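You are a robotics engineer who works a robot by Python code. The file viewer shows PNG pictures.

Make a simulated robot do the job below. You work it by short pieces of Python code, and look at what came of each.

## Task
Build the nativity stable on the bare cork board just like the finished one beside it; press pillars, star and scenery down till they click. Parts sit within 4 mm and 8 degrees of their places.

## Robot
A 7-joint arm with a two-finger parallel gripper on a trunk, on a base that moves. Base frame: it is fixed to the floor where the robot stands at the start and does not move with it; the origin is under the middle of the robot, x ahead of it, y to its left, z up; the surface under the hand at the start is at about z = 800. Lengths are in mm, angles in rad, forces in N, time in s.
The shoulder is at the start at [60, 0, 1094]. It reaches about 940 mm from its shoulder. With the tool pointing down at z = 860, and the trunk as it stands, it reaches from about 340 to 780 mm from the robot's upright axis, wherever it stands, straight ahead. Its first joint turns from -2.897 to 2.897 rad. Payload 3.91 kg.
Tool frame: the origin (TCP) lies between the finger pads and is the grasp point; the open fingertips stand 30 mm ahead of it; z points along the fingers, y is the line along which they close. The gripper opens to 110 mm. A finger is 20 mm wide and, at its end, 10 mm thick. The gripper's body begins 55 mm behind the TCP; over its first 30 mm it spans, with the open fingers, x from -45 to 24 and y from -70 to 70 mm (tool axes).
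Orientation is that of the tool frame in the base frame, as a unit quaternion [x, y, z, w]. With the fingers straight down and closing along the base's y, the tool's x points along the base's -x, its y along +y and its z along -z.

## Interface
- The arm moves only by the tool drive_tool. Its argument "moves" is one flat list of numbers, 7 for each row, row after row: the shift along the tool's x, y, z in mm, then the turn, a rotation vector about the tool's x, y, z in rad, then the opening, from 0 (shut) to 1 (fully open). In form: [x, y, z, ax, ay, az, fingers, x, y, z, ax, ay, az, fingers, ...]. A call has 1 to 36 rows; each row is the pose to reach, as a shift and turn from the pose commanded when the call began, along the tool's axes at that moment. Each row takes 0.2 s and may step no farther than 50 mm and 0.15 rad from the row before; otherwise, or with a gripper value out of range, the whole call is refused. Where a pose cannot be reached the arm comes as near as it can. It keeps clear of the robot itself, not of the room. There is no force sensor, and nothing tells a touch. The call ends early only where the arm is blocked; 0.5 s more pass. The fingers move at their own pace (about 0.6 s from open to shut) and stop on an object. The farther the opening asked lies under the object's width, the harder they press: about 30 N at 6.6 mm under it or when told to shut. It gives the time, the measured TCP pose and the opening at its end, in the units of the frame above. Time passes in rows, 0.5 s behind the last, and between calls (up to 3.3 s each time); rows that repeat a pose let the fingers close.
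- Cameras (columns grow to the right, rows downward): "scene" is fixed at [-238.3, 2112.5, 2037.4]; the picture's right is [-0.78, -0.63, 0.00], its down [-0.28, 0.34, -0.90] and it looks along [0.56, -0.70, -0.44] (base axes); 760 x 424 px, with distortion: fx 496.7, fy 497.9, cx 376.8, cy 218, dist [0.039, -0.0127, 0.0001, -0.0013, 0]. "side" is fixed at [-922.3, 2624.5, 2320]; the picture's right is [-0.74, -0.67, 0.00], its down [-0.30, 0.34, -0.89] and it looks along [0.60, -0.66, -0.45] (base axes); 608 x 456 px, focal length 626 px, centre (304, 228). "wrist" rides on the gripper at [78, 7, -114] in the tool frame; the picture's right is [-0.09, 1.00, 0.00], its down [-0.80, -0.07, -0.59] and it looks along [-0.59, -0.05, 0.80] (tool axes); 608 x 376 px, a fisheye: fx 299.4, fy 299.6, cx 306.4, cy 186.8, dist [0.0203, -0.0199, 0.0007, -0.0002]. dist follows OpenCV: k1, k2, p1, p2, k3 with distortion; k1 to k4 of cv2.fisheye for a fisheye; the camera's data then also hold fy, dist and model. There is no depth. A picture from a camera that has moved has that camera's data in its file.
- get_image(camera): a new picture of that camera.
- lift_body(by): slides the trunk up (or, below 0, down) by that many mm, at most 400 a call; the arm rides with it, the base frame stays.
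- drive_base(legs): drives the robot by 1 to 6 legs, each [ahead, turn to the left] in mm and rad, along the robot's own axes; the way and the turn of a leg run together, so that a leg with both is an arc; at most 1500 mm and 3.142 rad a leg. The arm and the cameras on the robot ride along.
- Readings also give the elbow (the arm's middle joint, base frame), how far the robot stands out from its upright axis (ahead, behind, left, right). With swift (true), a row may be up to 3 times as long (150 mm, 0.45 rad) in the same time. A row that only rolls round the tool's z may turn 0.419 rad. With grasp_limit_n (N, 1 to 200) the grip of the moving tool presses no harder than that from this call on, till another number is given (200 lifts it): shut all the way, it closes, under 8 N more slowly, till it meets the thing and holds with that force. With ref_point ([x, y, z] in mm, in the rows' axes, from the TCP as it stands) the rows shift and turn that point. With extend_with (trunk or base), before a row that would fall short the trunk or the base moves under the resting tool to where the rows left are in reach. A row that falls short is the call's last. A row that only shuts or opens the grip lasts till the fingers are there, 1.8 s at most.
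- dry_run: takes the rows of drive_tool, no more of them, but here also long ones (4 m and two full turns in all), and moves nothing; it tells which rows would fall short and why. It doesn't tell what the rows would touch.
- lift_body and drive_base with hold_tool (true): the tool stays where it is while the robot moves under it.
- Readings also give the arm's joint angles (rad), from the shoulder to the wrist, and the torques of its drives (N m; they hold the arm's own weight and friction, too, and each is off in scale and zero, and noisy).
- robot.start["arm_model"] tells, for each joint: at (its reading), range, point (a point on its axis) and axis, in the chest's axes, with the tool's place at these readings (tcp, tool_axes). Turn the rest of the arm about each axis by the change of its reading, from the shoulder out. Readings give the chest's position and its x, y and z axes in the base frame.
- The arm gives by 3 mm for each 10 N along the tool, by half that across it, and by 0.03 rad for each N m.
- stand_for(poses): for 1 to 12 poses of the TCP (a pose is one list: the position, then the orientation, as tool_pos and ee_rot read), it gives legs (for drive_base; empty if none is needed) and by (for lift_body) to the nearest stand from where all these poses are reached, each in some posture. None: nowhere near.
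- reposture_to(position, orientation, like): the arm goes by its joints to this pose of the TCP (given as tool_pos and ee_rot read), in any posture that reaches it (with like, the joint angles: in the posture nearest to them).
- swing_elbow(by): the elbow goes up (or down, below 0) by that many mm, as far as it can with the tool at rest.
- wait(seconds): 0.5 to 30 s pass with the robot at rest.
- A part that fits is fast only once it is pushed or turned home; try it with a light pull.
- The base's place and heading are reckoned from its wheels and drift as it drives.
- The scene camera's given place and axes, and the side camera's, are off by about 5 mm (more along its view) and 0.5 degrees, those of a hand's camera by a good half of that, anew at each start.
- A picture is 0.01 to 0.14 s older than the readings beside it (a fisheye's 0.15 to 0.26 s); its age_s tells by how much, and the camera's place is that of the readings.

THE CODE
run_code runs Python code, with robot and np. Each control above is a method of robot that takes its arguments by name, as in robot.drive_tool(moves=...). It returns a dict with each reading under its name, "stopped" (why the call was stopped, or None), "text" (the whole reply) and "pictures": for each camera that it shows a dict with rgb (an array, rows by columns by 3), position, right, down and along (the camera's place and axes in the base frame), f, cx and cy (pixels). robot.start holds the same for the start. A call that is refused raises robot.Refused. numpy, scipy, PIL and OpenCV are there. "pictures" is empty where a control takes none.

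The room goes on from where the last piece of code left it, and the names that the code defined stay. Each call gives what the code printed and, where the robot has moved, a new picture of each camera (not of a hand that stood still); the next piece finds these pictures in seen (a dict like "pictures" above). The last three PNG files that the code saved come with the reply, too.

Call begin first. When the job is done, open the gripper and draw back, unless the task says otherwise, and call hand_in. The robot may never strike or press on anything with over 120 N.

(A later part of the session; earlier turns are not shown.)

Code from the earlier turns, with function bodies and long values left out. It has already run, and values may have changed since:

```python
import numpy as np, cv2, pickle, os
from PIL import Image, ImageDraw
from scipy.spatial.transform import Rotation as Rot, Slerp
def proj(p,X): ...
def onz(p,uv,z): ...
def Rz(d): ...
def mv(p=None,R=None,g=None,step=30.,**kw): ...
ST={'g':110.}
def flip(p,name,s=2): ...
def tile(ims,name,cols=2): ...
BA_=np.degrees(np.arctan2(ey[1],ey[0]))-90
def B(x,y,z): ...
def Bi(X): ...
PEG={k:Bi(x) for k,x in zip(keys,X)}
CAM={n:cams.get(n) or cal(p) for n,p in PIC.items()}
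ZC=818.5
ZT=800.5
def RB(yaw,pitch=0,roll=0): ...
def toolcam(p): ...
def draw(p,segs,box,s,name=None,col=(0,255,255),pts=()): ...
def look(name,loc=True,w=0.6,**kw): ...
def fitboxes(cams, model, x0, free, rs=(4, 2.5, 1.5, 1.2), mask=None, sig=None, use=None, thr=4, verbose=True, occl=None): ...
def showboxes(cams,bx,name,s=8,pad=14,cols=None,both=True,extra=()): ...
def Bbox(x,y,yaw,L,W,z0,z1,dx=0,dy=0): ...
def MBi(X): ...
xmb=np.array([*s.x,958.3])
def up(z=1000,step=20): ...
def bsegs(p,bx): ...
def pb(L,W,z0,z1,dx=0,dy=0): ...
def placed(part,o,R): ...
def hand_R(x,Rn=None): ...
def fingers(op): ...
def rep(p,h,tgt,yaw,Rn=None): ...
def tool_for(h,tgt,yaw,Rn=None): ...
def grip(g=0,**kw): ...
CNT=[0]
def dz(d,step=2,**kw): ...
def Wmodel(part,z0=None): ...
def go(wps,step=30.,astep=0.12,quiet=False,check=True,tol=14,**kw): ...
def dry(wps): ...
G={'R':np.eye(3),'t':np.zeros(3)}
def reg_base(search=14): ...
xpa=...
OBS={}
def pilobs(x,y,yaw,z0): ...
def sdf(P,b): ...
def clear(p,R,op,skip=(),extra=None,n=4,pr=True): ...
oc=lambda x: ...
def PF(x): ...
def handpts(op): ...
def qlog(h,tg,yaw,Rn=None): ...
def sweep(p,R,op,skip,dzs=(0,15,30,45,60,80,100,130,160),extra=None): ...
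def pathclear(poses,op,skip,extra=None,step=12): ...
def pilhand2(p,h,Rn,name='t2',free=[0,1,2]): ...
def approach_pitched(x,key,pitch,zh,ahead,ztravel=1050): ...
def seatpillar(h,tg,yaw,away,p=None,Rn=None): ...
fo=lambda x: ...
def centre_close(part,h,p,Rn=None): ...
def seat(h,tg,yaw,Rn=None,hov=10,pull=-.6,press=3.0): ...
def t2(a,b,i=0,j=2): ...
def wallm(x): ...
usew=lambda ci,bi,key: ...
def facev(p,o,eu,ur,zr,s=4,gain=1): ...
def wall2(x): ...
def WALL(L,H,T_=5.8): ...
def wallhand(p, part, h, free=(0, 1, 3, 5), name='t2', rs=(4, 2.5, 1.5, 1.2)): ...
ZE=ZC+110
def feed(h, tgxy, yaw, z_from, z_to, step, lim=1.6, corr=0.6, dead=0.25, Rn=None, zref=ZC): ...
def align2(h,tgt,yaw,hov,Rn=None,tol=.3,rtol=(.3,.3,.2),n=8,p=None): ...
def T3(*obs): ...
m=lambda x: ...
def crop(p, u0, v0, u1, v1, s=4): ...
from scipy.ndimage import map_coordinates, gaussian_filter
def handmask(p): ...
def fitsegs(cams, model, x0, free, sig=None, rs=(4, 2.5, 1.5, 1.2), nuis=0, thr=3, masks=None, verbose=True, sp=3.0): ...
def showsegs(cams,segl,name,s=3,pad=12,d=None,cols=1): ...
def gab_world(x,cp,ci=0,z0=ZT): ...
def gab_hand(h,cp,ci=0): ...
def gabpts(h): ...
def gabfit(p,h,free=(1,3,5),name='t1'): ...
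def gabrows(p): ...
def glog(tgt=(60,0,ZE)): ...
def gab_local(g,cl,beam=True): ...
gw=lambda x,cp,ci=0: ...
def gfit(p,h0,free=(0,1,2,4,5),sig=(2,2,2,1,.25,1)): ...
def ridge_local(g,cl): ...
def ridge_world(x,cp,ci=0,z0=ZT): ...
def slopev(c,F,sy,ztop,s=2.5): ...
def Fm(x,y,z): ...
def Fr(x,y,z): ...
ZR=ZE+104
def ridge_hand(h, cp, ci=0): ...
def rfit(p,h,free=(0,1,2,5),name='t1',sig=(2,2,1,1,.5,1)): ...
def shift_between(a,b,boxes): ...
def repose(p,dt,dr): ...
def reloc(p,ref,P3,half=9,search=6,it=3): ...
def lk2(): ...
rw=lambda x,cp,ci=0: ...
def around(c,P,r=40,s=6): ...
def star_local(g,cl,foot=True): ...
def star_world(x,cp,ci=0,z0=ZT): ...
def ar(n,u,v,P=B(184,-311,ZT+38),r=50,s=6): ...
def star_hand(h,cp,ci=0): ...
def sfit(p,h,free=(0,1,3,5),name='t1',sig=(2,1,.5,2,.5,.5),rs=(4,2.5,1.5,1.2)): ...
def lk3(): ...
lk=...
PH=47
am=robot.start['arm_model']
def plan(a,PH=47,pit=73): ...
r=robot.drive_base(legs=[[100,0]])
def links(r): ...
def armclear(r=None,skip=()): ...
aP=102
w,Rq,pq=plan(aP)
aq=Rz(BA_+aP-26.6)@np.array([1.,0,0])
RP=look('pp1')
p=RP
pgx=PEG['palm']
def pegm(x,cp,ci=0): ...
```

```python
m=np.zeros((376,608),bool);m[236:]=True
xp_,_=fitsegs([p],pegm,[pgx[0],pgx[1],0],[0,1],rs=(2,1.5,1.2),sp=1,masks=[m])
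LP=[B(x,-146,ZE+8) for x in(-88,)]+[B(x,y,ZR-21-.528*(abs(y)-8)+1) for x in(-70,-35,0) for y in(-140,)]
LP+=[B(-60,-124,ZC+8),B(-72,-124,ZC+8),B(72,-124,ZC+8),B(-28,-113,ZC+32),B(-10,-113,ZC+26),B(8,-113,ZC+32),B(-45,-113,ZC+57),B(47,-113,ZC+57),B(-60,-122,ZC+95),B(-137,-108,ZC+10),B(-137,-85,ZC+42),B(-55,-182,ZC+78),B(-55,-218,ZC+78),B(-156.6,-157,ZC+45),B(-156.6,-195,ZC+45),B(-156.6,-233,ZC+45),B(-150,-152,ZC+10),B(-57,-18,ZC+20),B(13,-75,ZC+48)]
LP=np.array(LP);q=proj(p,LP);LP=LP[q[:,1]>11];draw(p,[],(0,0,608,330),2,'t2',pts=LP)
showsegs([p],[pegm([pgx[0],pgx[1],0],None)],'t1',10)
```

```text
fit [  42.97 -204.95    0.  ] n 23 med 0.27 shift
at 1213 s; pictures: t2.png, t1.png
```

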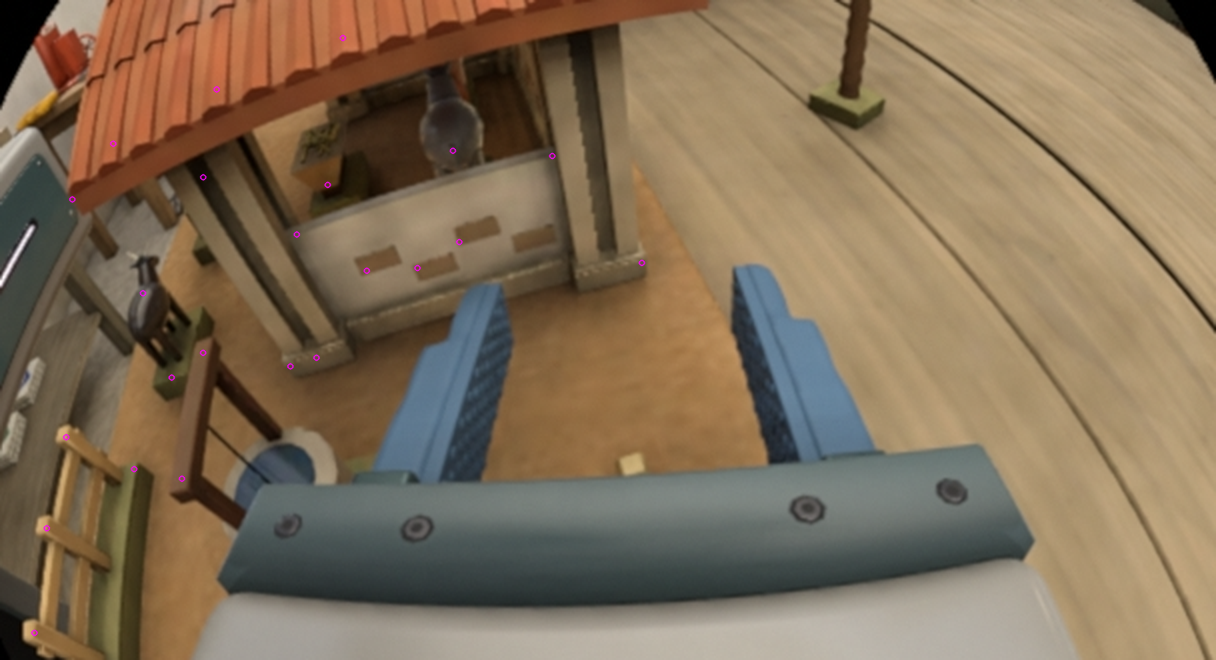

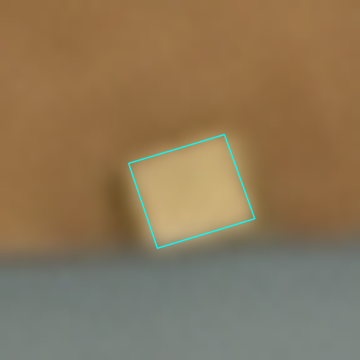

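```python
Rp=RB(aP-180,73);pp=B(xpa[0],xpa[1],ZT+PH);ap=Rz(BA_+aP)@np.array([1.,0,0])
poses=[(ST['p'],ST['R']),(pq+[0,0,110]-aq*25,Rq),(B(200,-200,975),Rp),(pp-ap*90+[0,0,110],Rp),(pp-ap*90,Rp),(pp,Rp)]
print(pathclear(poses[:5],70,()),pathclear(poses[4:],70,()),dry([(a,b,None) for a,b in poses[1:]]))
for a,b in poses[1:4]:
    mv(a,b,70,quiet=True,step=20);print(armclear())
if armclear()[0][0][0]>70:
    mv(pp-ap*90+[0,0,40],quiet=True,step=12);print(armclear());p=look('pa0');print((p['pt']-p['cmd_p'])@Rz(BA_))
```

```text
[(13.4, 'finger', 'palm'), (20.0, 'body', 'table'), (23.4, 'finger', 'well')] [(7.1, 'cam', 'palm'), (20.0, 'body', 'table'), (21.9, 'finger', 'palm')] every row is in reach
([(130, 'wr', 'well'), (146, 'wr', 'rack'), (158, 'wr', 'table')], array([ -82.62, -261.24, 1341.  ]), array([ -16.58, -420.83, 1034.25]), array([-1.93, -3.2 , -1.3 ]))
([(147, 'wr', 'rack'), (157, 'wr', 'table'), (171, 'fore', 'rack')], array([ -20.77, -273.34, 1237.47]), array([ 238.77, -394.07, 1032.53]), array([-0.82, -2.62, -1.93]))
([(112, 'wr', 'palm'), (139, 'wr', 'table'), (143, 'fore', 'roof')], array([   7.02, -224.99, 1192.4 ]), array([ 304.95, -284.78, 1014.59]), array([-0.86, -1.28, -2.49]))
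([(69, 'wr', 'table'), (89, 'fore', 'table'), (102, 'fore', 'roof')], array([  16.87, -228.83, 1139.49]), array([ 304.63, -285.77,  944.84]), array([-0.55, -2.18, -2.29]))
locate n 36 inl 36 med px 0.10 corr [ 1.48 -0.83 -0.36 -0.12 -0.01 -0.07]
[ 0.58 -1.95 -1.07]
at 1221 s; pictures: scene, wrist, side
```

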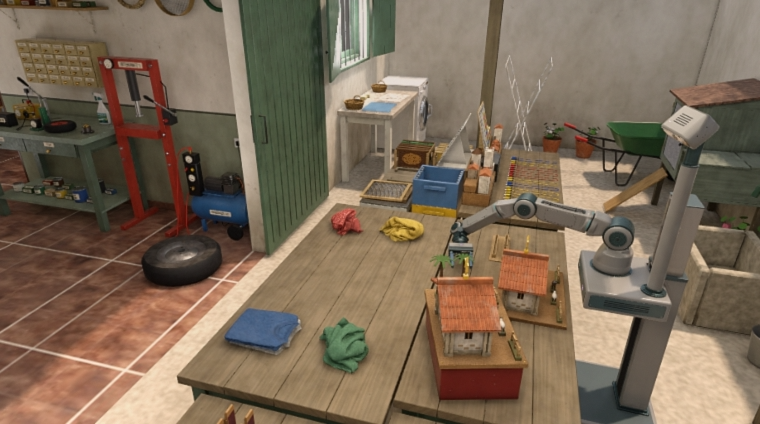

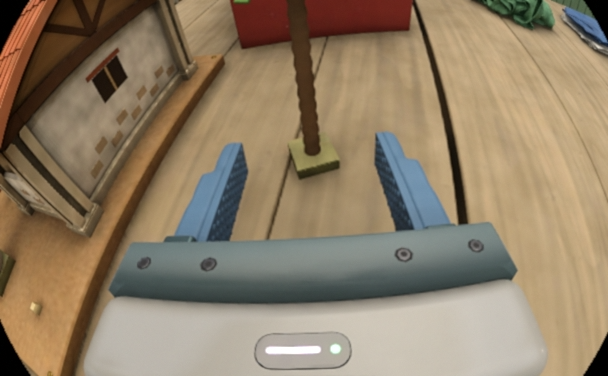

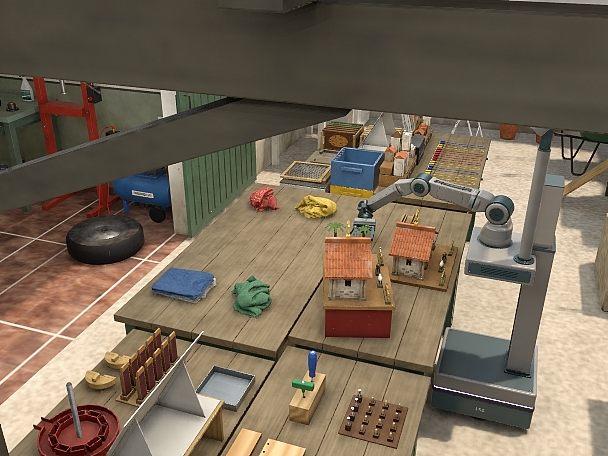

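```python
PAL=[pb(36,36,0,11)];PTR=[pb(16,16,11,150)]
def palfit(cams,x): return fitboxes(cams,Wmodel(PAL),x,[0,1,2],rs=(3,2,1.5,1.2),occl=lambda x:Wmodel(PTR)(x),sig=[3,3,3])
xP=palfit([p],np.array([xpa[0],xpa[1],116.6]))
pp=B(xP[0],xP[1],ZT+PH);dd=p['cmd_p']-p['pt']
mv(pp-ap*80+dd,quiet=True,step=10);p1=look('pa1');x1=palfit([p1],xP);print(armclear());dd=p1['cmd_p']-p1['pt']
mv(pp-ap*30+dd,quiet=True,step=10);p2=look('pa2');x2=palfit([p2],xP);print(armclear());dd=p2['cmd_p']-p2['pt'];print(Bi(p2['pt']))
showboxes([p1,p2],Wmodel(PAL)(xP),'t1',6,cols=2)
```

```text
fit [245.64  -4.05 116.66] n 115 med 0.20 inl 0.94
locate n 21 inl 21 med px 0.07 corr [ 0.73 -0.49  0.09 -0.06  0.03 -0.03]
fit [245.51  -3.99 116.93] n 145 med 0.20 inl 0.90
([(31, 'wr', 'table'), (51, 'fore', 'table'), (77, 'fore', 'roof')], array([  20.03, -223.58, 1113.66]), array([ 300.7 , -272.36,  906.85]), array([-1.61, -0.87, -1.41]))
locate n 17 inl 16 med px 0.14 corr [ 2.04 -0.49 -0.21 -0.23 -0.05 -0.12]
fit [246.79  -4.47 115.66] n 201 med 0.22 inl 0.92
([(30, 'wr', 'table'), (50, 'fore', 'table'), (58, 'fore', 'roof')], array([  21.47, -196.71, 1132.1 ]), array([ 289.5 , -224.64,  905.59]), array([-2.7 , -0.83, -1.41]))
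[252.47 -33.64 846.94]
at 1225 s; pictures: scene, wrist, side, t1.png
```

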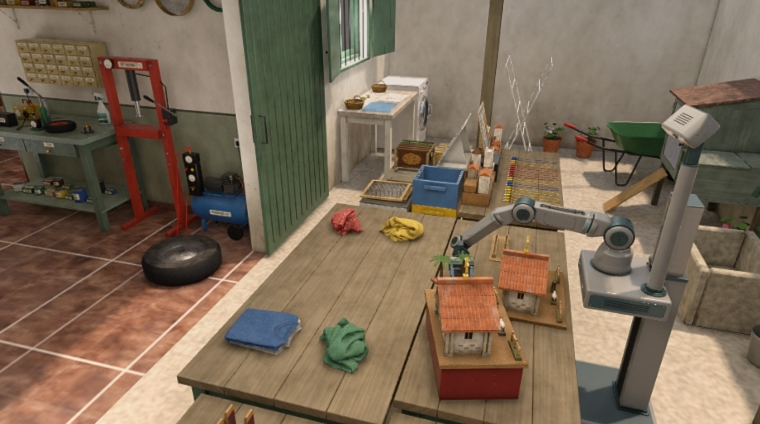

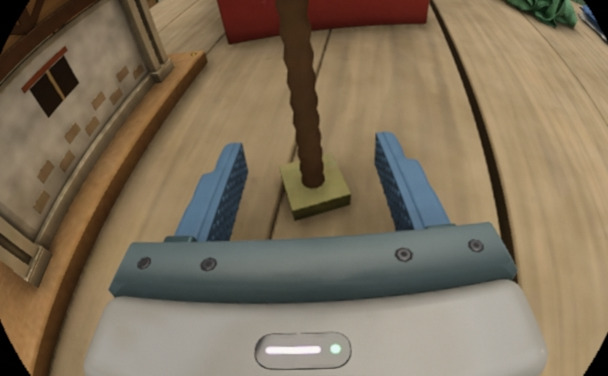

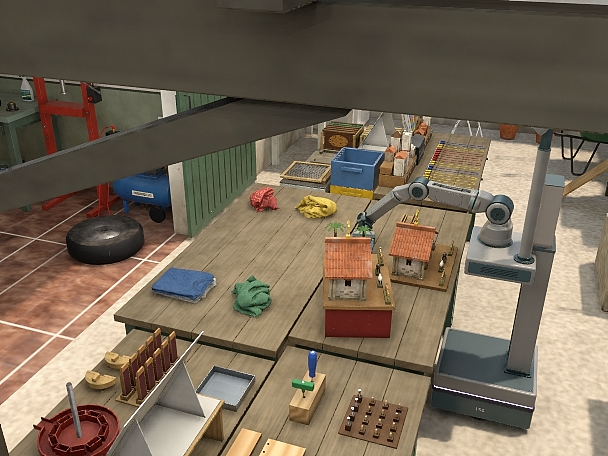

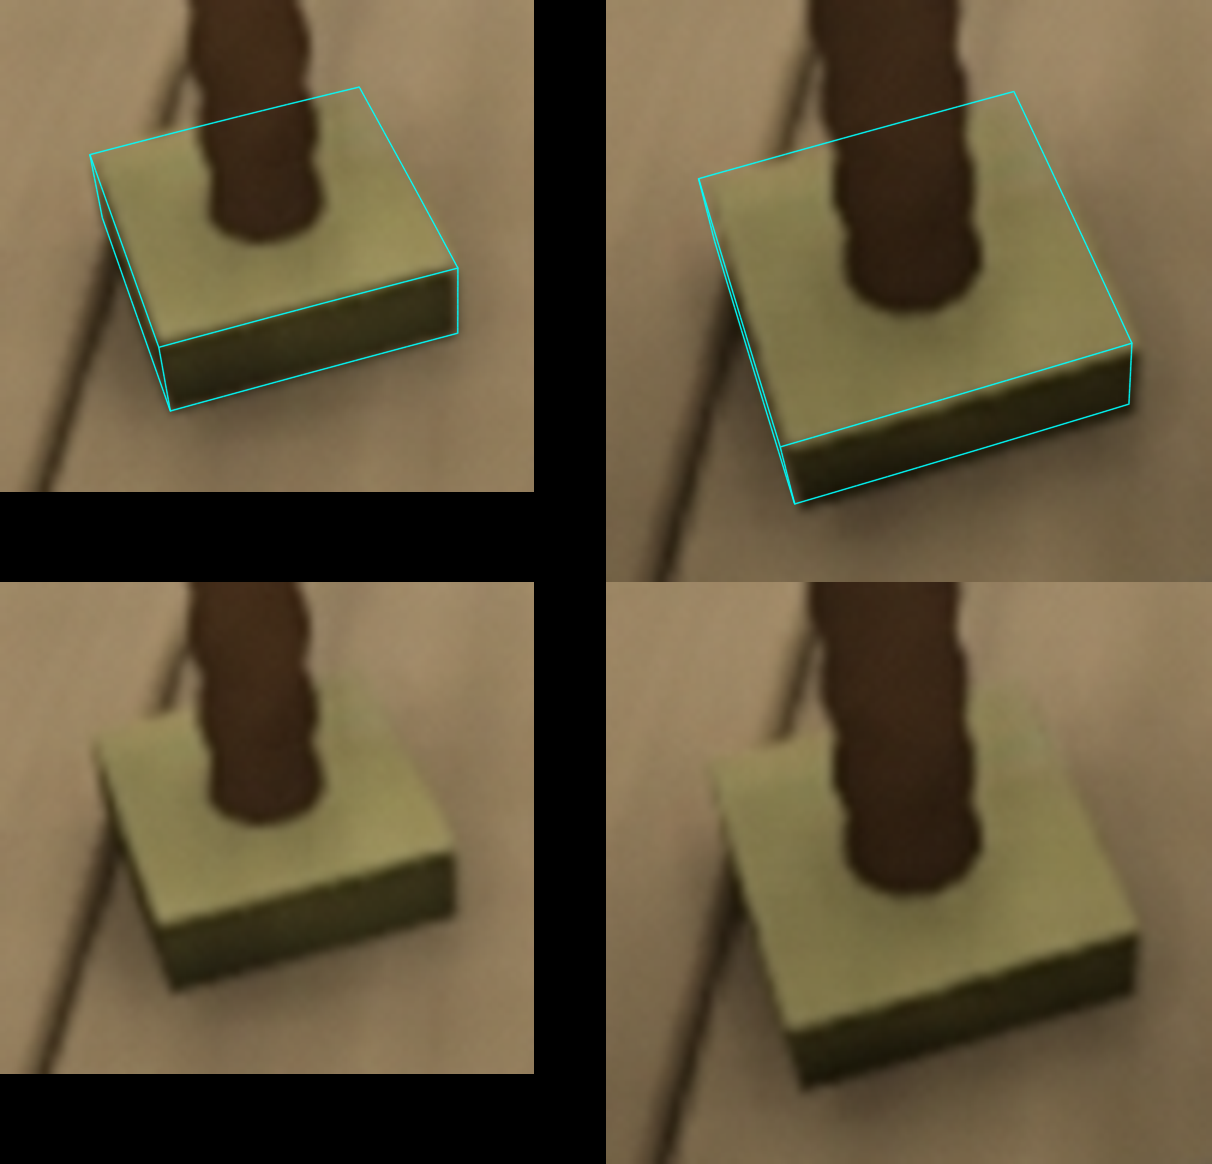

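```python
xP2=np.array([(x2[0]+xP[0])/2+.3,-4.2,116.5]);pp=B(xP2[0],xP2[1],ZT+PH)
mv(pp-ap*15+dd,quiet=True,step=6);p=look('pa3',loc=False);print(armclear())
Rn_p=Rp.T@Rz(BA_+116.6)
def pal_in(p,h,free=(0,1,2),name='t1'):
    tc=toolcam(p)
    def Rf(x): return Rot.from_rotvec(np.radians(x[3:6])).as_matrix()@Rn_p@Rz(x[6])
    def org(x): return x[7:10]+Rn_p@x[:3]
    m=lambda x:placed(PAL,org(x),Rf(x))
    x=np.r_[0,0,0,h[3:6],0,h[:3]]
    x=fitboxes([tc],m,x,list(free),sig=(2,2,1,1,1,1,1,1,1,1),rs=(3,2,1.5,1.2),occl=lambda x:fingers(p['opening'])[:4]+placed(PTR,org(x),Rf(x)))
    if name: showboxes([tc],m(x),name,6,cols=2)
    return np.r_[org(x),np.degrees(Rot.from_matrix(Rf(x)@Rn_p.T).as_rotvec())],x
def pal_pred(p): return np.r_[p['Rt'].T@(B(xP2[0],xP2[1],ZT)-p['pt']),np.degrees(Rot.from_matrix(p['Rt'].T@Rz(BA_+116.6)@Rn_p.T).as_rotvec())]
h0=pal_pred(p);print(h0,Bi(p['pt']),Bi(p['cmd_p']))
h,_=pal_in(p,h0,(0,1,2,6));print(h)
for c in (p,p2,p1):
    print(np.degrees(Rot.from_matrix(c['Rt'].T@c['cmd_R']).as_rotvec()))
```

```text
([(30, 'wr', 'table'), (48, 'wr', 'palm'), (50, 'fore', 'table')], array([  21.66, -189.83, 1136.28]), array([ 286.7 , -210.16,  905.47]), array([-2.55, -1.08, -2.13]))
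[-40.52   1.41  26.73   0.02  -0.07  -0.38] [248.25 -17.91 847.05] [248.69 -18.3  847.93]
fit [  1.83   0.63   0.19   0.02  -0.07  -0.38  -0.34 -40.52   1.41  26.73] n 203 med 0.18 inl 0.94
[-39.87   0.34  28.21  -0.3   -0.07  -0.28]
[ 0.02 -0.07 -0.38]
[ 0.17  0.18 -0.46]
[ 0.12 -0.03 -0.32]
at 1227 s; pictures: scene, wrist, side, t1.png
```

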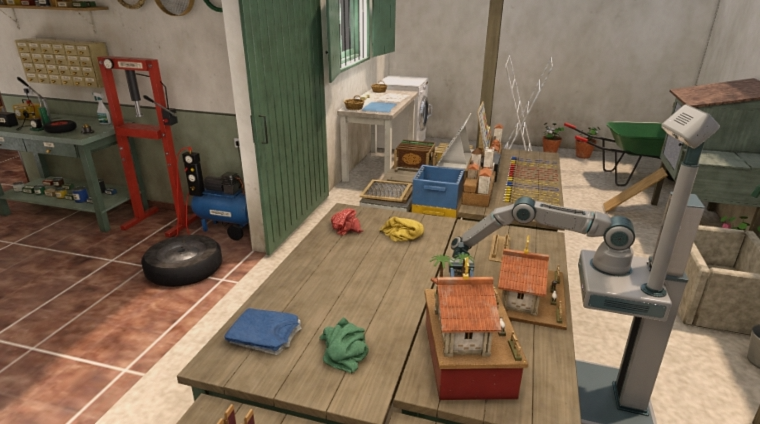

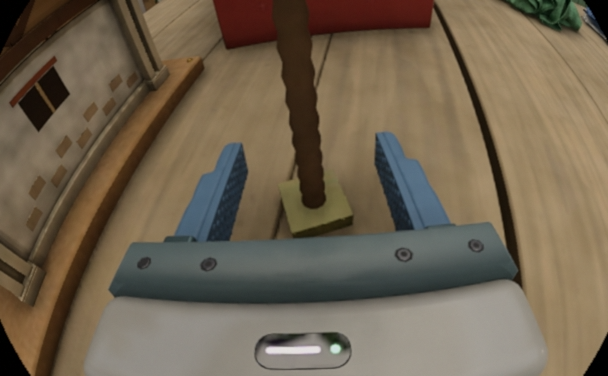

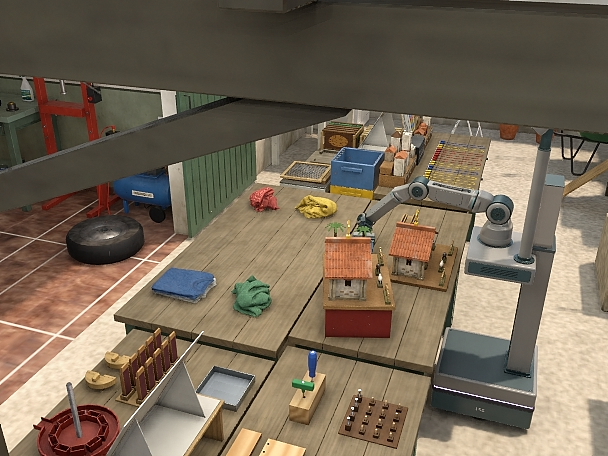

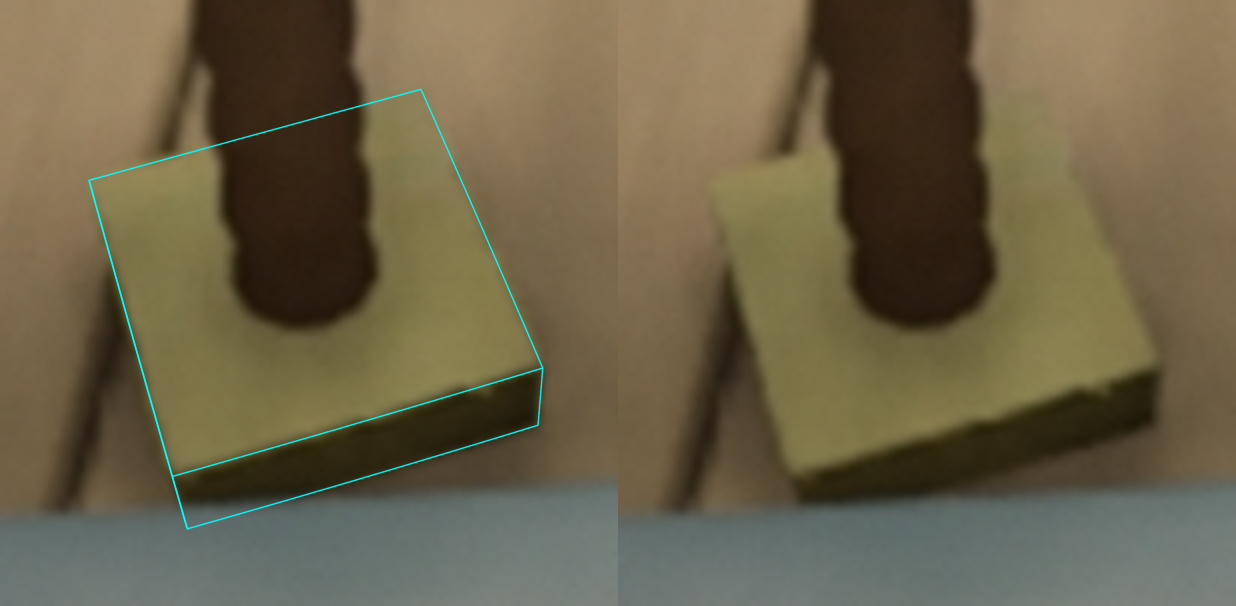

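```python
pre=p;hpre=h.copy()
mv(g=26,quiet=True);pre2=look('pa4',loc=False)
r=grip(0,quiet=True);print(r['opening']);pc=look('pa5',loc=False)
go([up(ST['p'][2]+20,4)],quiet=True);pu=look('pa6',loc=False)
def trunk(p,rows=range(4,128,2)):
    o=[]
    for v in rows:
        g=p['rgb'][v-1:v+2].astype(float).mean(0);u0=int(291+v*.105);s=g[:,0]*0+g.sum(1);d=np.diff(s)
        l=u0-24+np.abs(d[u0-24:u0-6]).argmax();r_=u0+6+np.abs(d[u0+6:u0+24]).argmax()
        f=lambda j:(np.abs(d[j-2:j+3])@np.arange(j-2,j+3))/np.abs(d[j-2:j+3]).sum()+.5
        o.append((v,f(l),f(r_)))
    return np.array(o)
for c in (pre,pre2,pc,pu):
    t=trunk(c,range(44,128));print(np.polyfit(t[:,0]-85,(t[:,1]+t[:,2])/2,1).round(4),(t[:,2]-t[:,1]).mean().round(2))
tile([np.array(Image.fromarray(c['rgb'][0:245,255:365]).resize((385,857),Image.LANCZOS)) for c in(pre2,pc,pu)],'t1',3)
```

```text
12.7
[  0.13 299.18] 31.13
[  0.13 298.79] 31.15
[  0.12 299.44] 31.12
[  0.12 299.84] 31.34
at 1231 s; pictures: scene, wrist, side, t1.png
```

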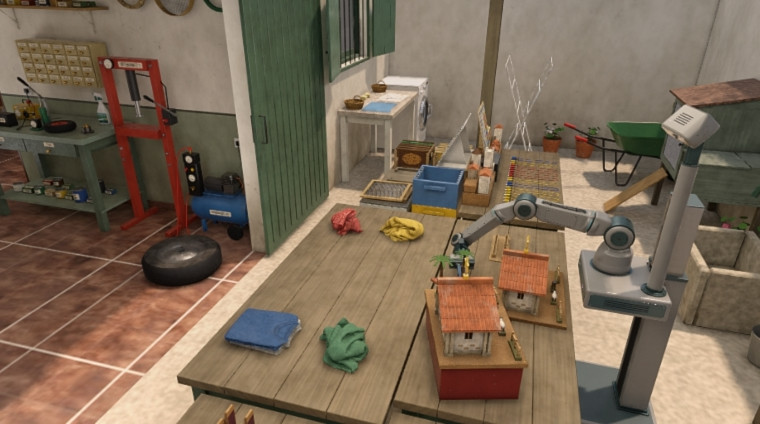

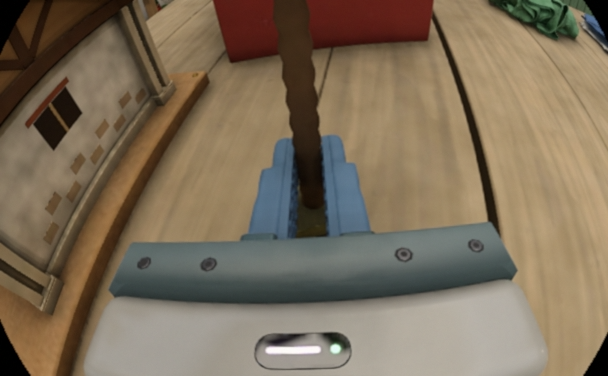

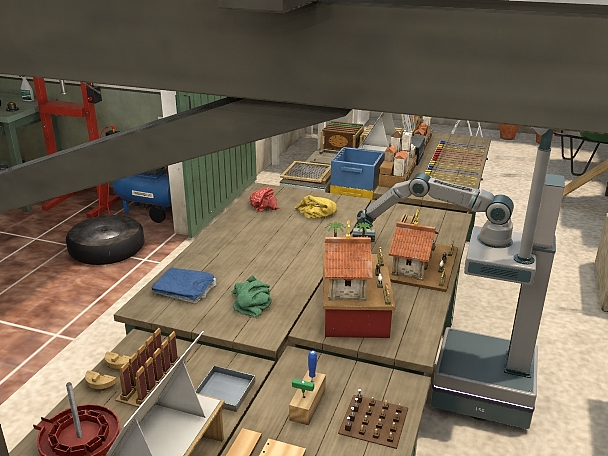

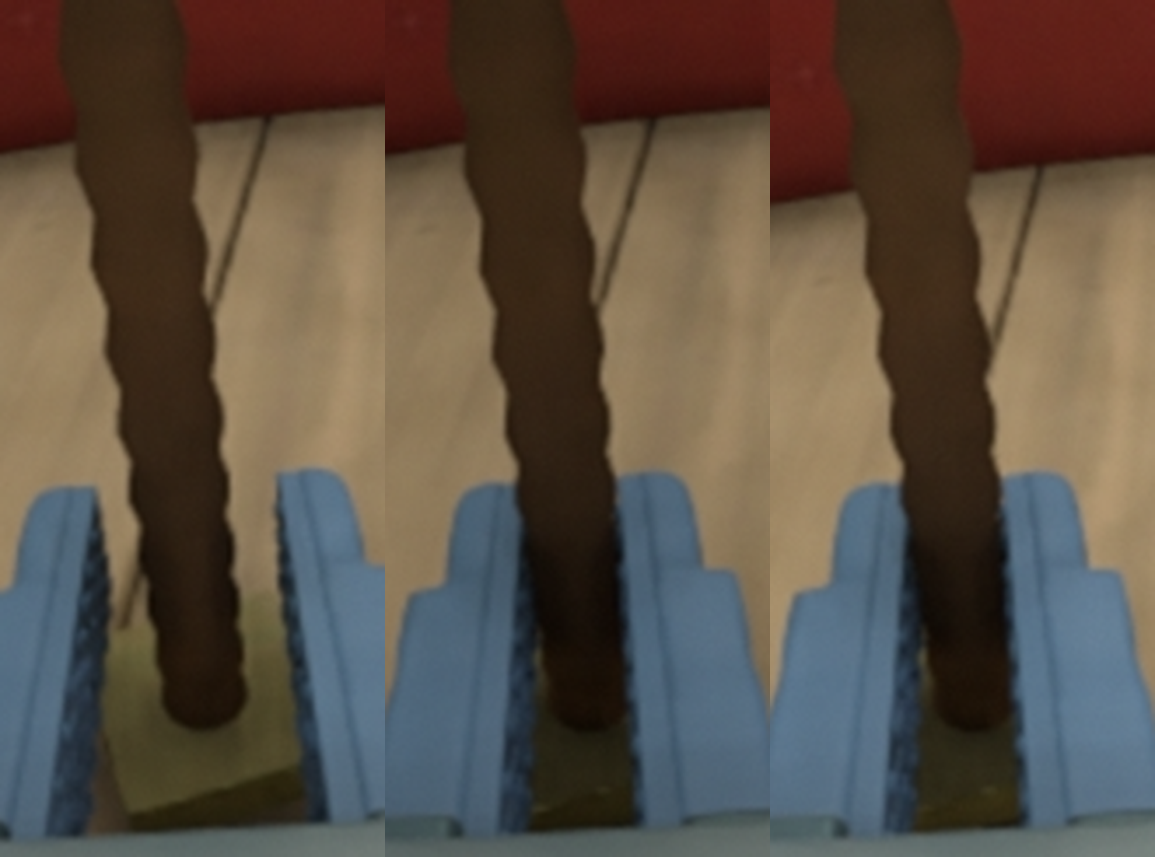

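```python
def basec(c):
    g=c['rgb'].astype(float);s=(g[...,0]-g[...,1])/(g[...,0]+g[...,1]+1)   # brown against green
    s=gaussian_filter(s,.7);m=np.clip((s[196:214,302:326]-.06)/.12,0,1)
    col=m[3:9].sum(0);rows=m[:,8:17].mean(1)
    return round(float(col@np.arange(302,326)/col.sum()),2),round(float(196+rows.sum()),2)
for c in (pre,pre2,pc,pu):
    t=trunk(c,range(60,128));k=np.polyfit(t[:,0]-95,(t[:,1]+t[:,2])/2,1);print('%.4f %.2f'%tuple(k),basec(c))
def palpts(h):
    P=[[x,y,z] for x in(-18,0,18) for y in(-18,0,18) for z in(0,11)]+[[48*np.cos(a),48*np.sin(a),z] for a in np.linspace(0,6.28,24) for z in(140,150,166)]
    return h[:3]+np.array(P)@hand_R(h,Rn_p).T
OBS.pop('palm',None)
tP=(PEG['palm'][0],PEG['palm'][1],ZC);h=hpre.copy()
pt,Rt=tool_for(h,(tP[0],tP[1],ZC+18),90,Rn_p);print(Bi(pt),np.degrees(Rot.from_matrix(Rq.T@Rt).as_rotvec()))
poses=[(ST['p'],ST['R']),(ST['p']+[0,0,55],ST['R']),(B(225,-150,935),ST['R']),(B(170,-232,935),Rt),(pt+Rz(BA_)@[0,-12,45],Rt),(pt+[0,0,20],Rt),(pt,Rt)]
print(pathclear(poses,13,(),extra=palpts(h)),dry([(a,b,None) for a,b in poses[1:]]))
```

```text
0.1191 300.54 (313.12, 207.85)
0.1205 300.16 (312.9, 208.03)
0.1159 300.75 (312.22, 208.93)
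0.1187 301.02 (312.21, 209.04)
[  39.21 -219.83  882.86] [0.3  0.07 0.28]
[(18.0, 'part', 'board'), (20.9, 'part', 'table'), (26.9, 'part', 'roof')] every row is in reach
at 1231 s; pictures: scene, wrist, side
```

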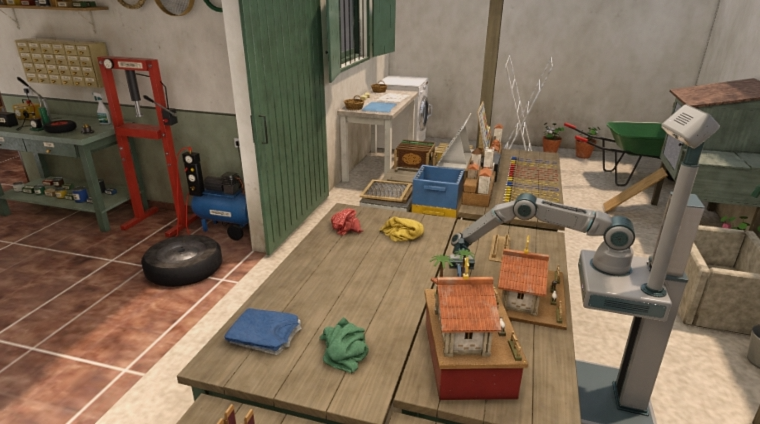

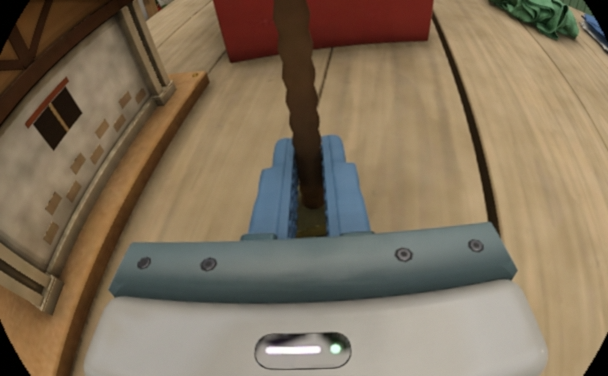

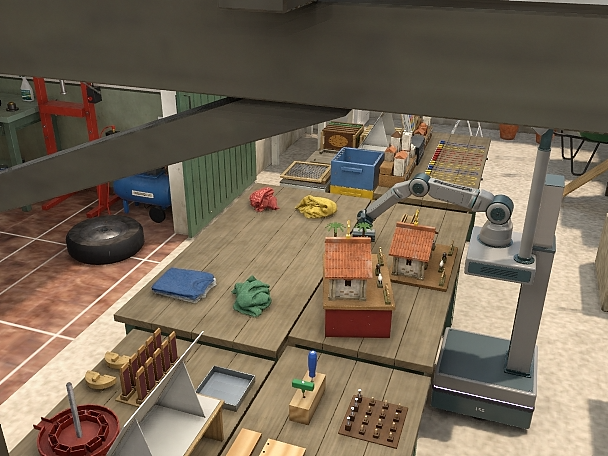

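```python
h[:3]+=[-.25,.2,-.2]
for a,b in poses[1:]:
    mv(a,b,quiet=True,step=14,astep=.07)
print(armclear())
def lk4():
    CNT[0]+=1;n='k%d'%CNT[0];p=look(n,loc=False,w=.5);p=reloc(p,RP,LP,half=8,search=5);CAM[n]=p;return p
p=lk4();print(p['nloc'],p.get('med'));rep(p,h,tP,90,Rn_p)
pcork=lk();print(pcork.get('nloc'));rep(pcork,h,tP,90,Rn_p)
t=trunk(p,range(60,128));print(basec(p))
tile([np.array(Image.fromarray(c['rgb'][0:245,255:365]).resize((385,857),Image.LANCZOS)) for c in(pu,p)],'t1',2)
```

```text
([(63, 'wr', 'rack'), (66, 'wr', 'table'), (80, 'wr', 'board')], array([ -64.35, -324.13, 1279.  ]), array([ -11.37, -410.49,  941.85]), array([-1.37, -1.3 , -0.59]))
21 0.09521312620178435
part err [-0.06 -1.45 17.53] rot [ 0.07  0.24 -0.13] | tool true-cmd [-0.02 -1.19 -0.29]
36
part err [-0.14 -1.25 17.69] rot [ 0.04  0.26 -0.12] | tool true-cmd [-0.09 -0.97 -0.13]
(312.2, 209.4)
at 1242 s; pictures: scene, wrist, side, t1.png
```

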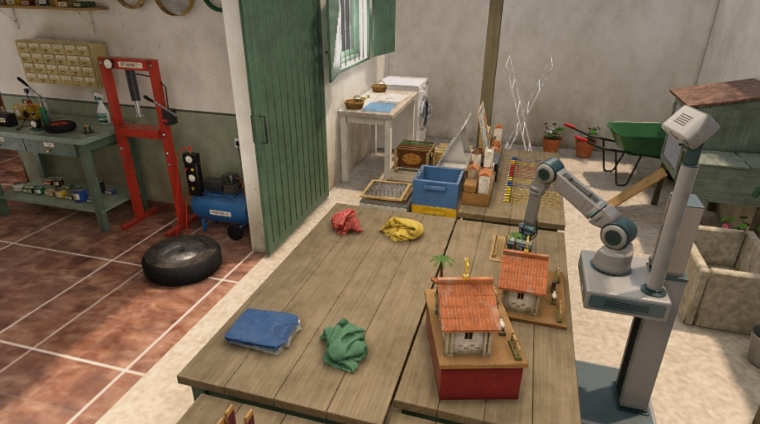

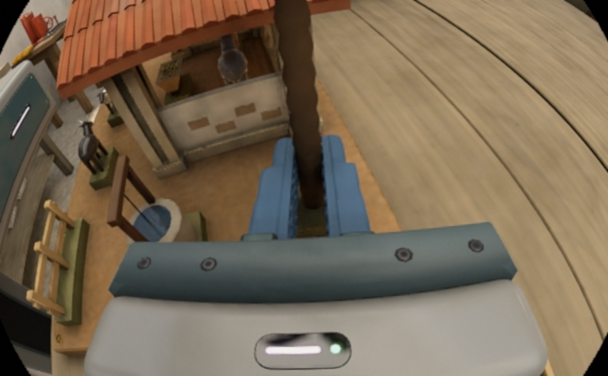

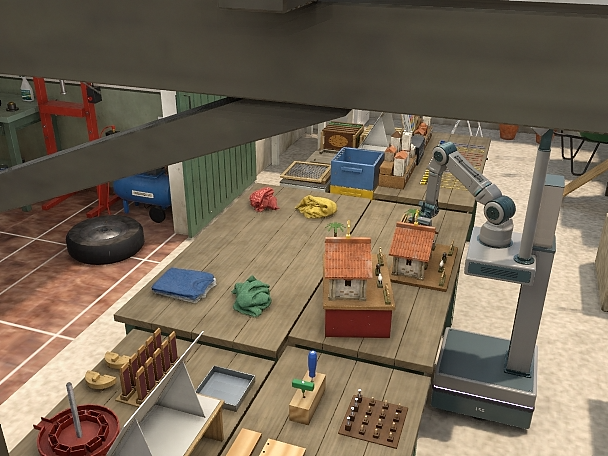

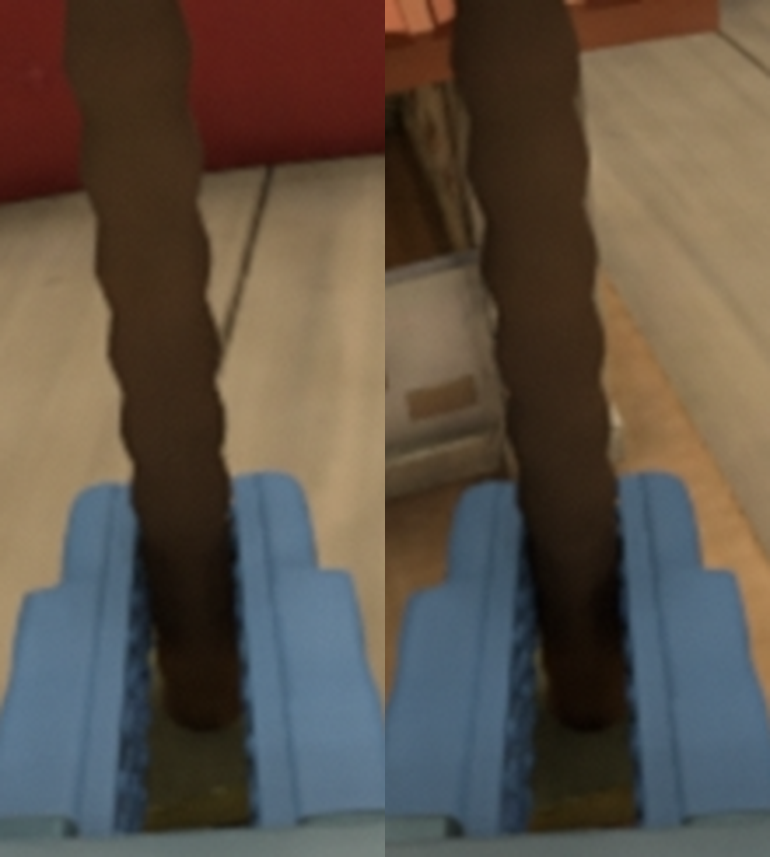

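```python
p=align2(h,tP,90,10.5,Rn=Rn_p,rtol=(.5,.5,.6),tol=.35,p=pcork)
ok=seat(h,tP,90,Rn=Rn_p,hov=10);print(ok,basec(CAM['k%d'%CNT[0]]))
```

```text
part err [-0.14 -1.25 17.69] rot [ 0.04  0.26 -0.12] | tool true-cmd [-0.09 -0.97 -0.13]
part err [ 0.13  0.27 10.51] rot [ 0.16  0.25 -0.15] | tool true-cmd [ 0.03 -0.79 -0.14]
  e [0.18 0.55 4.79] off -0.67 n 38 J2 -31.01
  e [0.21 0.52 3.69] off -0.55 n 38 J2 -30.51
  e [0.24 0.25 2.69] off -0.37 n 41 J2 -30.93
  e [0.31 0.14 2.55] off 0.29 n 44 J2 -30.44
  e [ 0.63 -0.2   0.86] off -0.62 n 45 J2 -30.64
  e [ 0.31  0.19 -0.02] off -0.66 n 45 J2 -32.51
  e [ 0.28  0.23 -0.12] off 0.03 n 47 J2 -30.5
  e [ 0.26  0.28 -0.17] off 0.77 n 47 J2 -28.81
free offset -0.55, pull at the seat -0.11
  e [ 0.24  0.28 -0.08] off 2.51 n 47 J2 -25.08
  e [ 0.25  0.32 -0.05] off 0.50 n 45 J2 -31.76
  e [ 0.23  0.34 -0.07] off -0.02 n 46 J2 -32.36
  e [ 0.18  0.38 -0.18] off -0.63 n 45 J2 -33.74
  e [ 0.19  0.35 -0.12] off -1.07 n 45 J2 -33.75
  e [ 0.16  0.28 -0.02] off -1.09 n 43 J2 -33.42
  e [ 0.2   0.36 -0.12] off -1.28 n 47 J2 -33.48
  e [ 0.16  0.36 -0.11] off 0.12 n 47 J2 -31.52
held
True (312.44, 209.25)
at 1259 s; pictures: scene, wrist, side
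```

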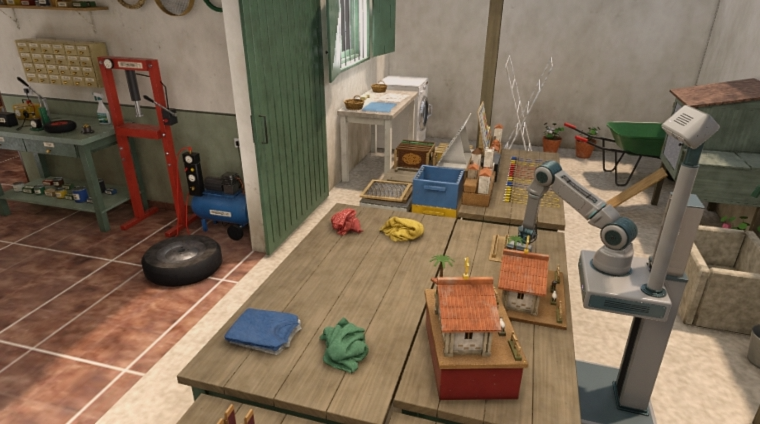

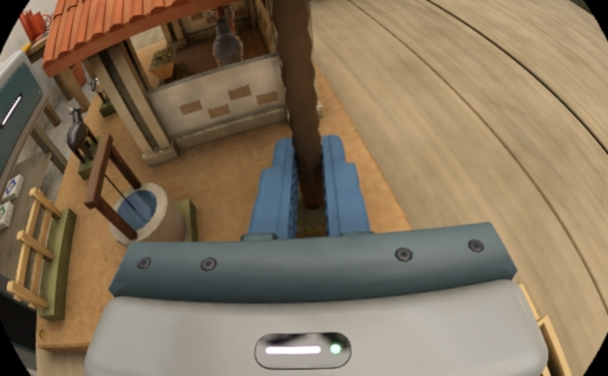

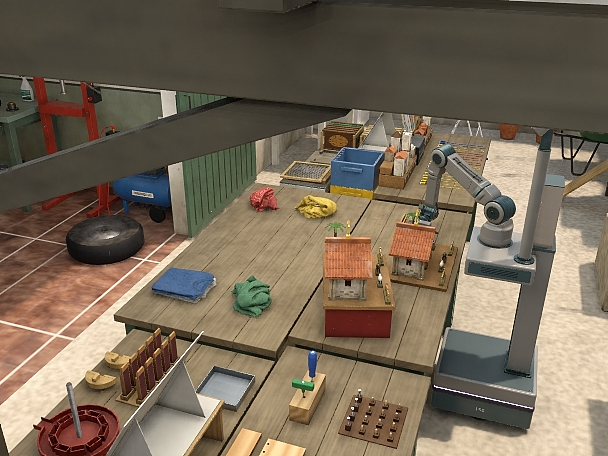

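```python
dz(.4,1)
go([(None,None,44),(None,None,44)],quiet=True)
OBS['palm']=[Bbox(tP[0],tP[1],0,36,36,ZC,ZC+11),Bbox(tP[0],tP[1],0,14,14,ZC,ZC+150)]+[Bbox(tP[0],tP[1],a,104,42,ZC+138,ZC+167) for a in(0,45,90,135)]
p0=ST['p'].copy();poses=[(p0,ST['R']),(p0-aq*40+[0,0,8],ST['R']),(p0-aq*85+[0,0,25],ST['R']),(p0-aq*95+[0,0,240],ST['R'])]
print(pathclear(poses,44,()),dry([(a,b,None) for a,b in poses[1:]]))
mv(poses[1][0],step=6,quiet=True);mv(poses[2][0],step=10,quiet=True);p=look('pz1');print(armclear())
m=lambda x:[Bbox(x[0],x[1],x[2],36,36,ZC+x[3],ZC+11+x[3])]
print(fitboxes([p],m,np.array([tP[0],tP[1],0,0]),[0,1,2],rs=(2,1.5,1.2),occl=lambda x:Wmodel(PTR,ZC)(x),sig=[3,3,3,3]))
showboxes([p],m([tP[0],tP[1],0,0]),'t1',6,cols=2)
```

```text
[(12.3, 'body', 'rack'), (13.1, 'finger', 'palm'), (19.6, 'cam', 'palm')] every row is in reach
locate n 56 inl 56 med px 0.11 corr [ 1.1  -0.48  1.01 -0.01  0.01 -0.19]
([(76, 'wr', 'table'), (84, 'wr', 'rack'), (97, 'fore', 'table')], array([ -83.23, -358.31, 1274.54]), array([ -32.85, -490.3 ,  952.08]), array([-2.52, -0.46,  1.94]))
fit [  43.16 -204.58    0.03    0.  ] n 129 med 0.19 inl 0.88
[  43.16 -204.58    0.03    0.  ]
at 1264 s; pictures: scene, wrist, side, t1.png
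```

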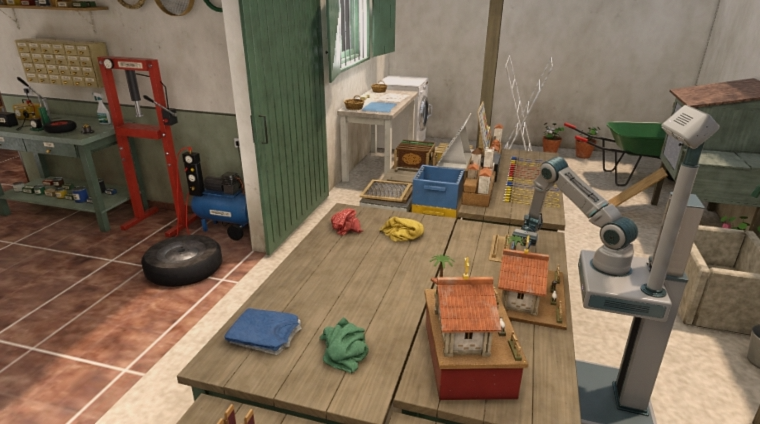

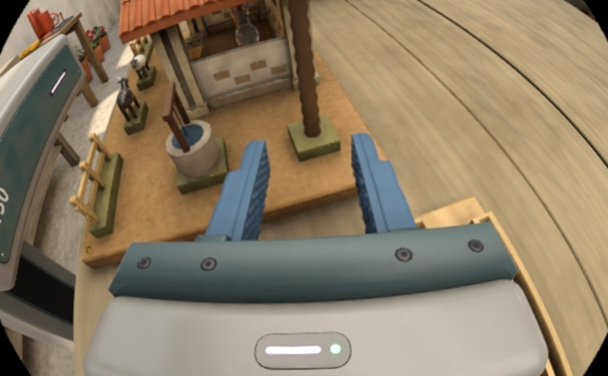

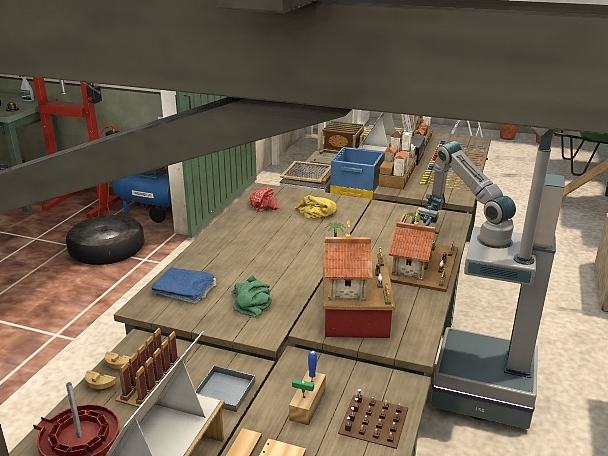

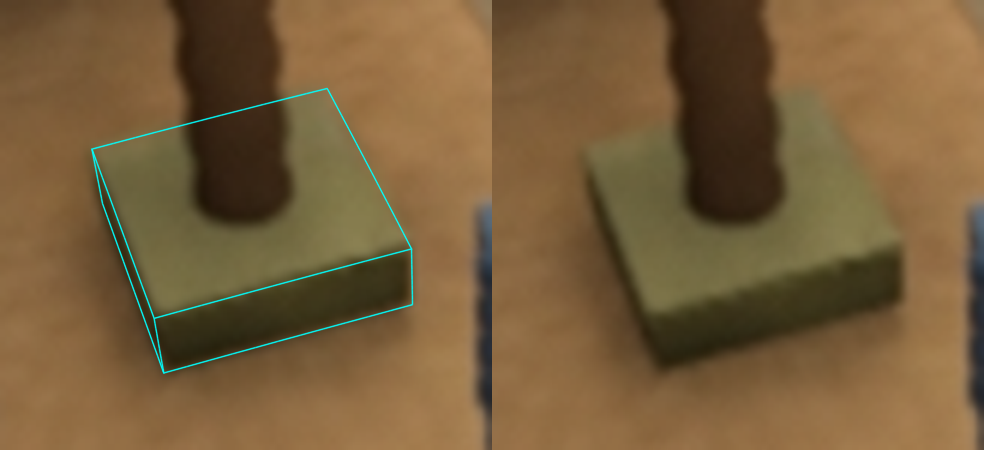

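```python
mv(poses[3][0],step=15,quiet=True);print(armclear())
mv(B(20,-380,1170),RB(-60,10),90,quiet=True,astep=.1)
mv(B(0,-380,1170),RB(20,0),quiet=True)
EQ={}
for n in ('m1','m2','m3','m4','m5','m6','m7'):
    c=CAM[n];pt=B(*MBi(c['pt']));Rt=Rz(-xmb[2])@c['Rt'];EQ[n]=(pt,Rt)
    print(n,Bi(pt),c['opening'],clear(pt,Rt,c['opening'],pr=False)[:2],dry([(pt,Rt,None)])[:200])
```

```text
([(189, 'wr', 'palm'), (238, 'upper', 'fenceR'), (238, 'upper', 'roof')], array([-177.86, -287.72, 1408.09]), array([ -34.48, -500.7 , 1167.22]), array([-1.33, -0.97,  1.45]))
m1 [-311.04  -21.25  978.72] 110.3 [(151.2, 'finger', 'fenceL'), (159.9, 'finger', 'goat')] would fall short: row 1, 2 (row 1: joint 4 at its end (1 is at the shoulder); short by 81.0 mm and 0.192 rad; no clear posture reaches the last pose from here; it does with the base -450.0 mm ahead an
m2 [-210.08   29.84  958.66] 110.3 [(70.5, 'finger', 'fenceL'), (72.5, 'finger', 'goat')] would fall short: row 1 (row 1: joint 4 at its end (1 is at the shoulder); short by 288.0 mm and 0.401 rad; the last pose is in reach with the trunk moved by -200.0 mm; with extend_with the robot look
m3 [-210.49 -101.28  960.  ] 110.3 [(71.4, 'finger', 'goat'), (72.3, 'finger', 'fenceR')] would fall short: row 1 (row 1: joint 4 at its end (1 is at the shoulder); short by 220.0 mm and 0.384 rad; the last pose is in reach with the trunk moved by -300.0 mm; with extend_with the robot look
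m4 [-190.92 -219.24  948.14] 110.3 [(57.6, 'finger', 'fenceR'), (66.4, 'finger', 'goat')] would fall short: row 1 (row 1: joint 4 at its end (1 is at the shoulder); short by 149.0 mm and 0.262 rad; the last pose is in reach with the trunk moved by -350.0 mm; with extend_with the robot look
m5 [-112.56 -302.26  990.33] 110.3 [(78.5, 'finger', 'palm'), (97.8, 'finger', 'fenceR')] every row is in reach
m6 [-112.72 -270.55 1088.05] 110.3 [(102.2, 'finger', 'palm'), (153.4, 'finger', 'roof')] every row is in reach
m7 [-111.21 -271.72 1098.42] 110.3 [(108.9, 'finger', 'palm'), (160.5, 'finger', 'roof')] every row is in reach
at 1274 s; pictures: scene, wrist, side
```

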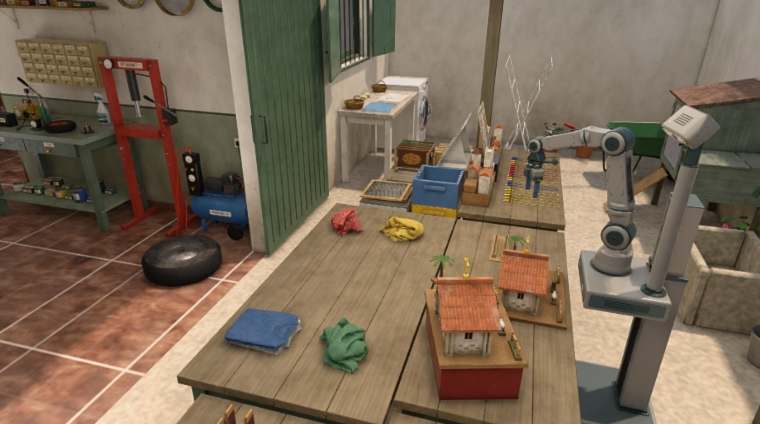

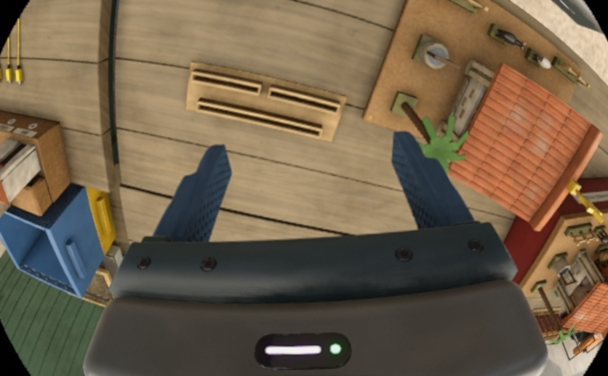

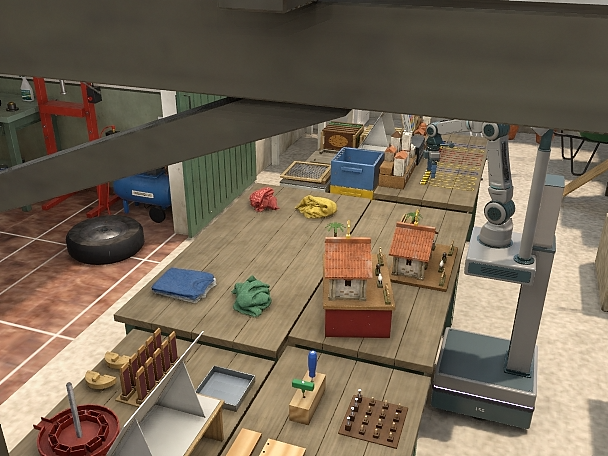

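```python
poses=[(ST['p'],ST['R']),(B(-90,-340,1150),EQ['m7'][1]),EQ['m7'],EQ['m6'],EQ['m5']]
print(pathclear(poses,110,()))
mv(*poses[1],110,quiet=True,astep=.1)
for n in ('m7','m6','m5'):
    mv(*EQ[n],quiet=True,step=20);look('e'+n);print(armclear()[0])
fl=lambda c:np.array(Image.fromarray(c['rgb'][::-1,::-1][126:,120:500]).resize((874,575),Image.LANCZOS))
tile([fl(CAM[k]) for n in('m7','m5') for k in(n,'e'+n)],'t1',2)
```

```text
[(74.9, 'finger', 'palm'), (97.8, 'finger', 'fenceR'), (111.0, 'finger', 'well')]
locate: too few 0
[(230, 'wr', 'palm'), (238, 'upper', 'fenceR'), (238, 'upper', 'roof')]
locate n 13 inl 13 med px 0.11 corr [ 1.68 -0.22  0.35 -0.   -0.03 -0.04]
[(225, 'wr', 'palm'), (238, 'upper', 'fenceR'), (238, 'upper', 'roof')]
locate n 20 inl 20 med px 0.09 corr [ 1.48 -0.2  -0.33  0.01  0.02 -0.05]
[(185, 'wr', 'palm'), (209, 'wr', 'fenceR'), (214, 'wr', 'well')]
at 1282 s; pictures: scene, wrist, side, t1.png
```

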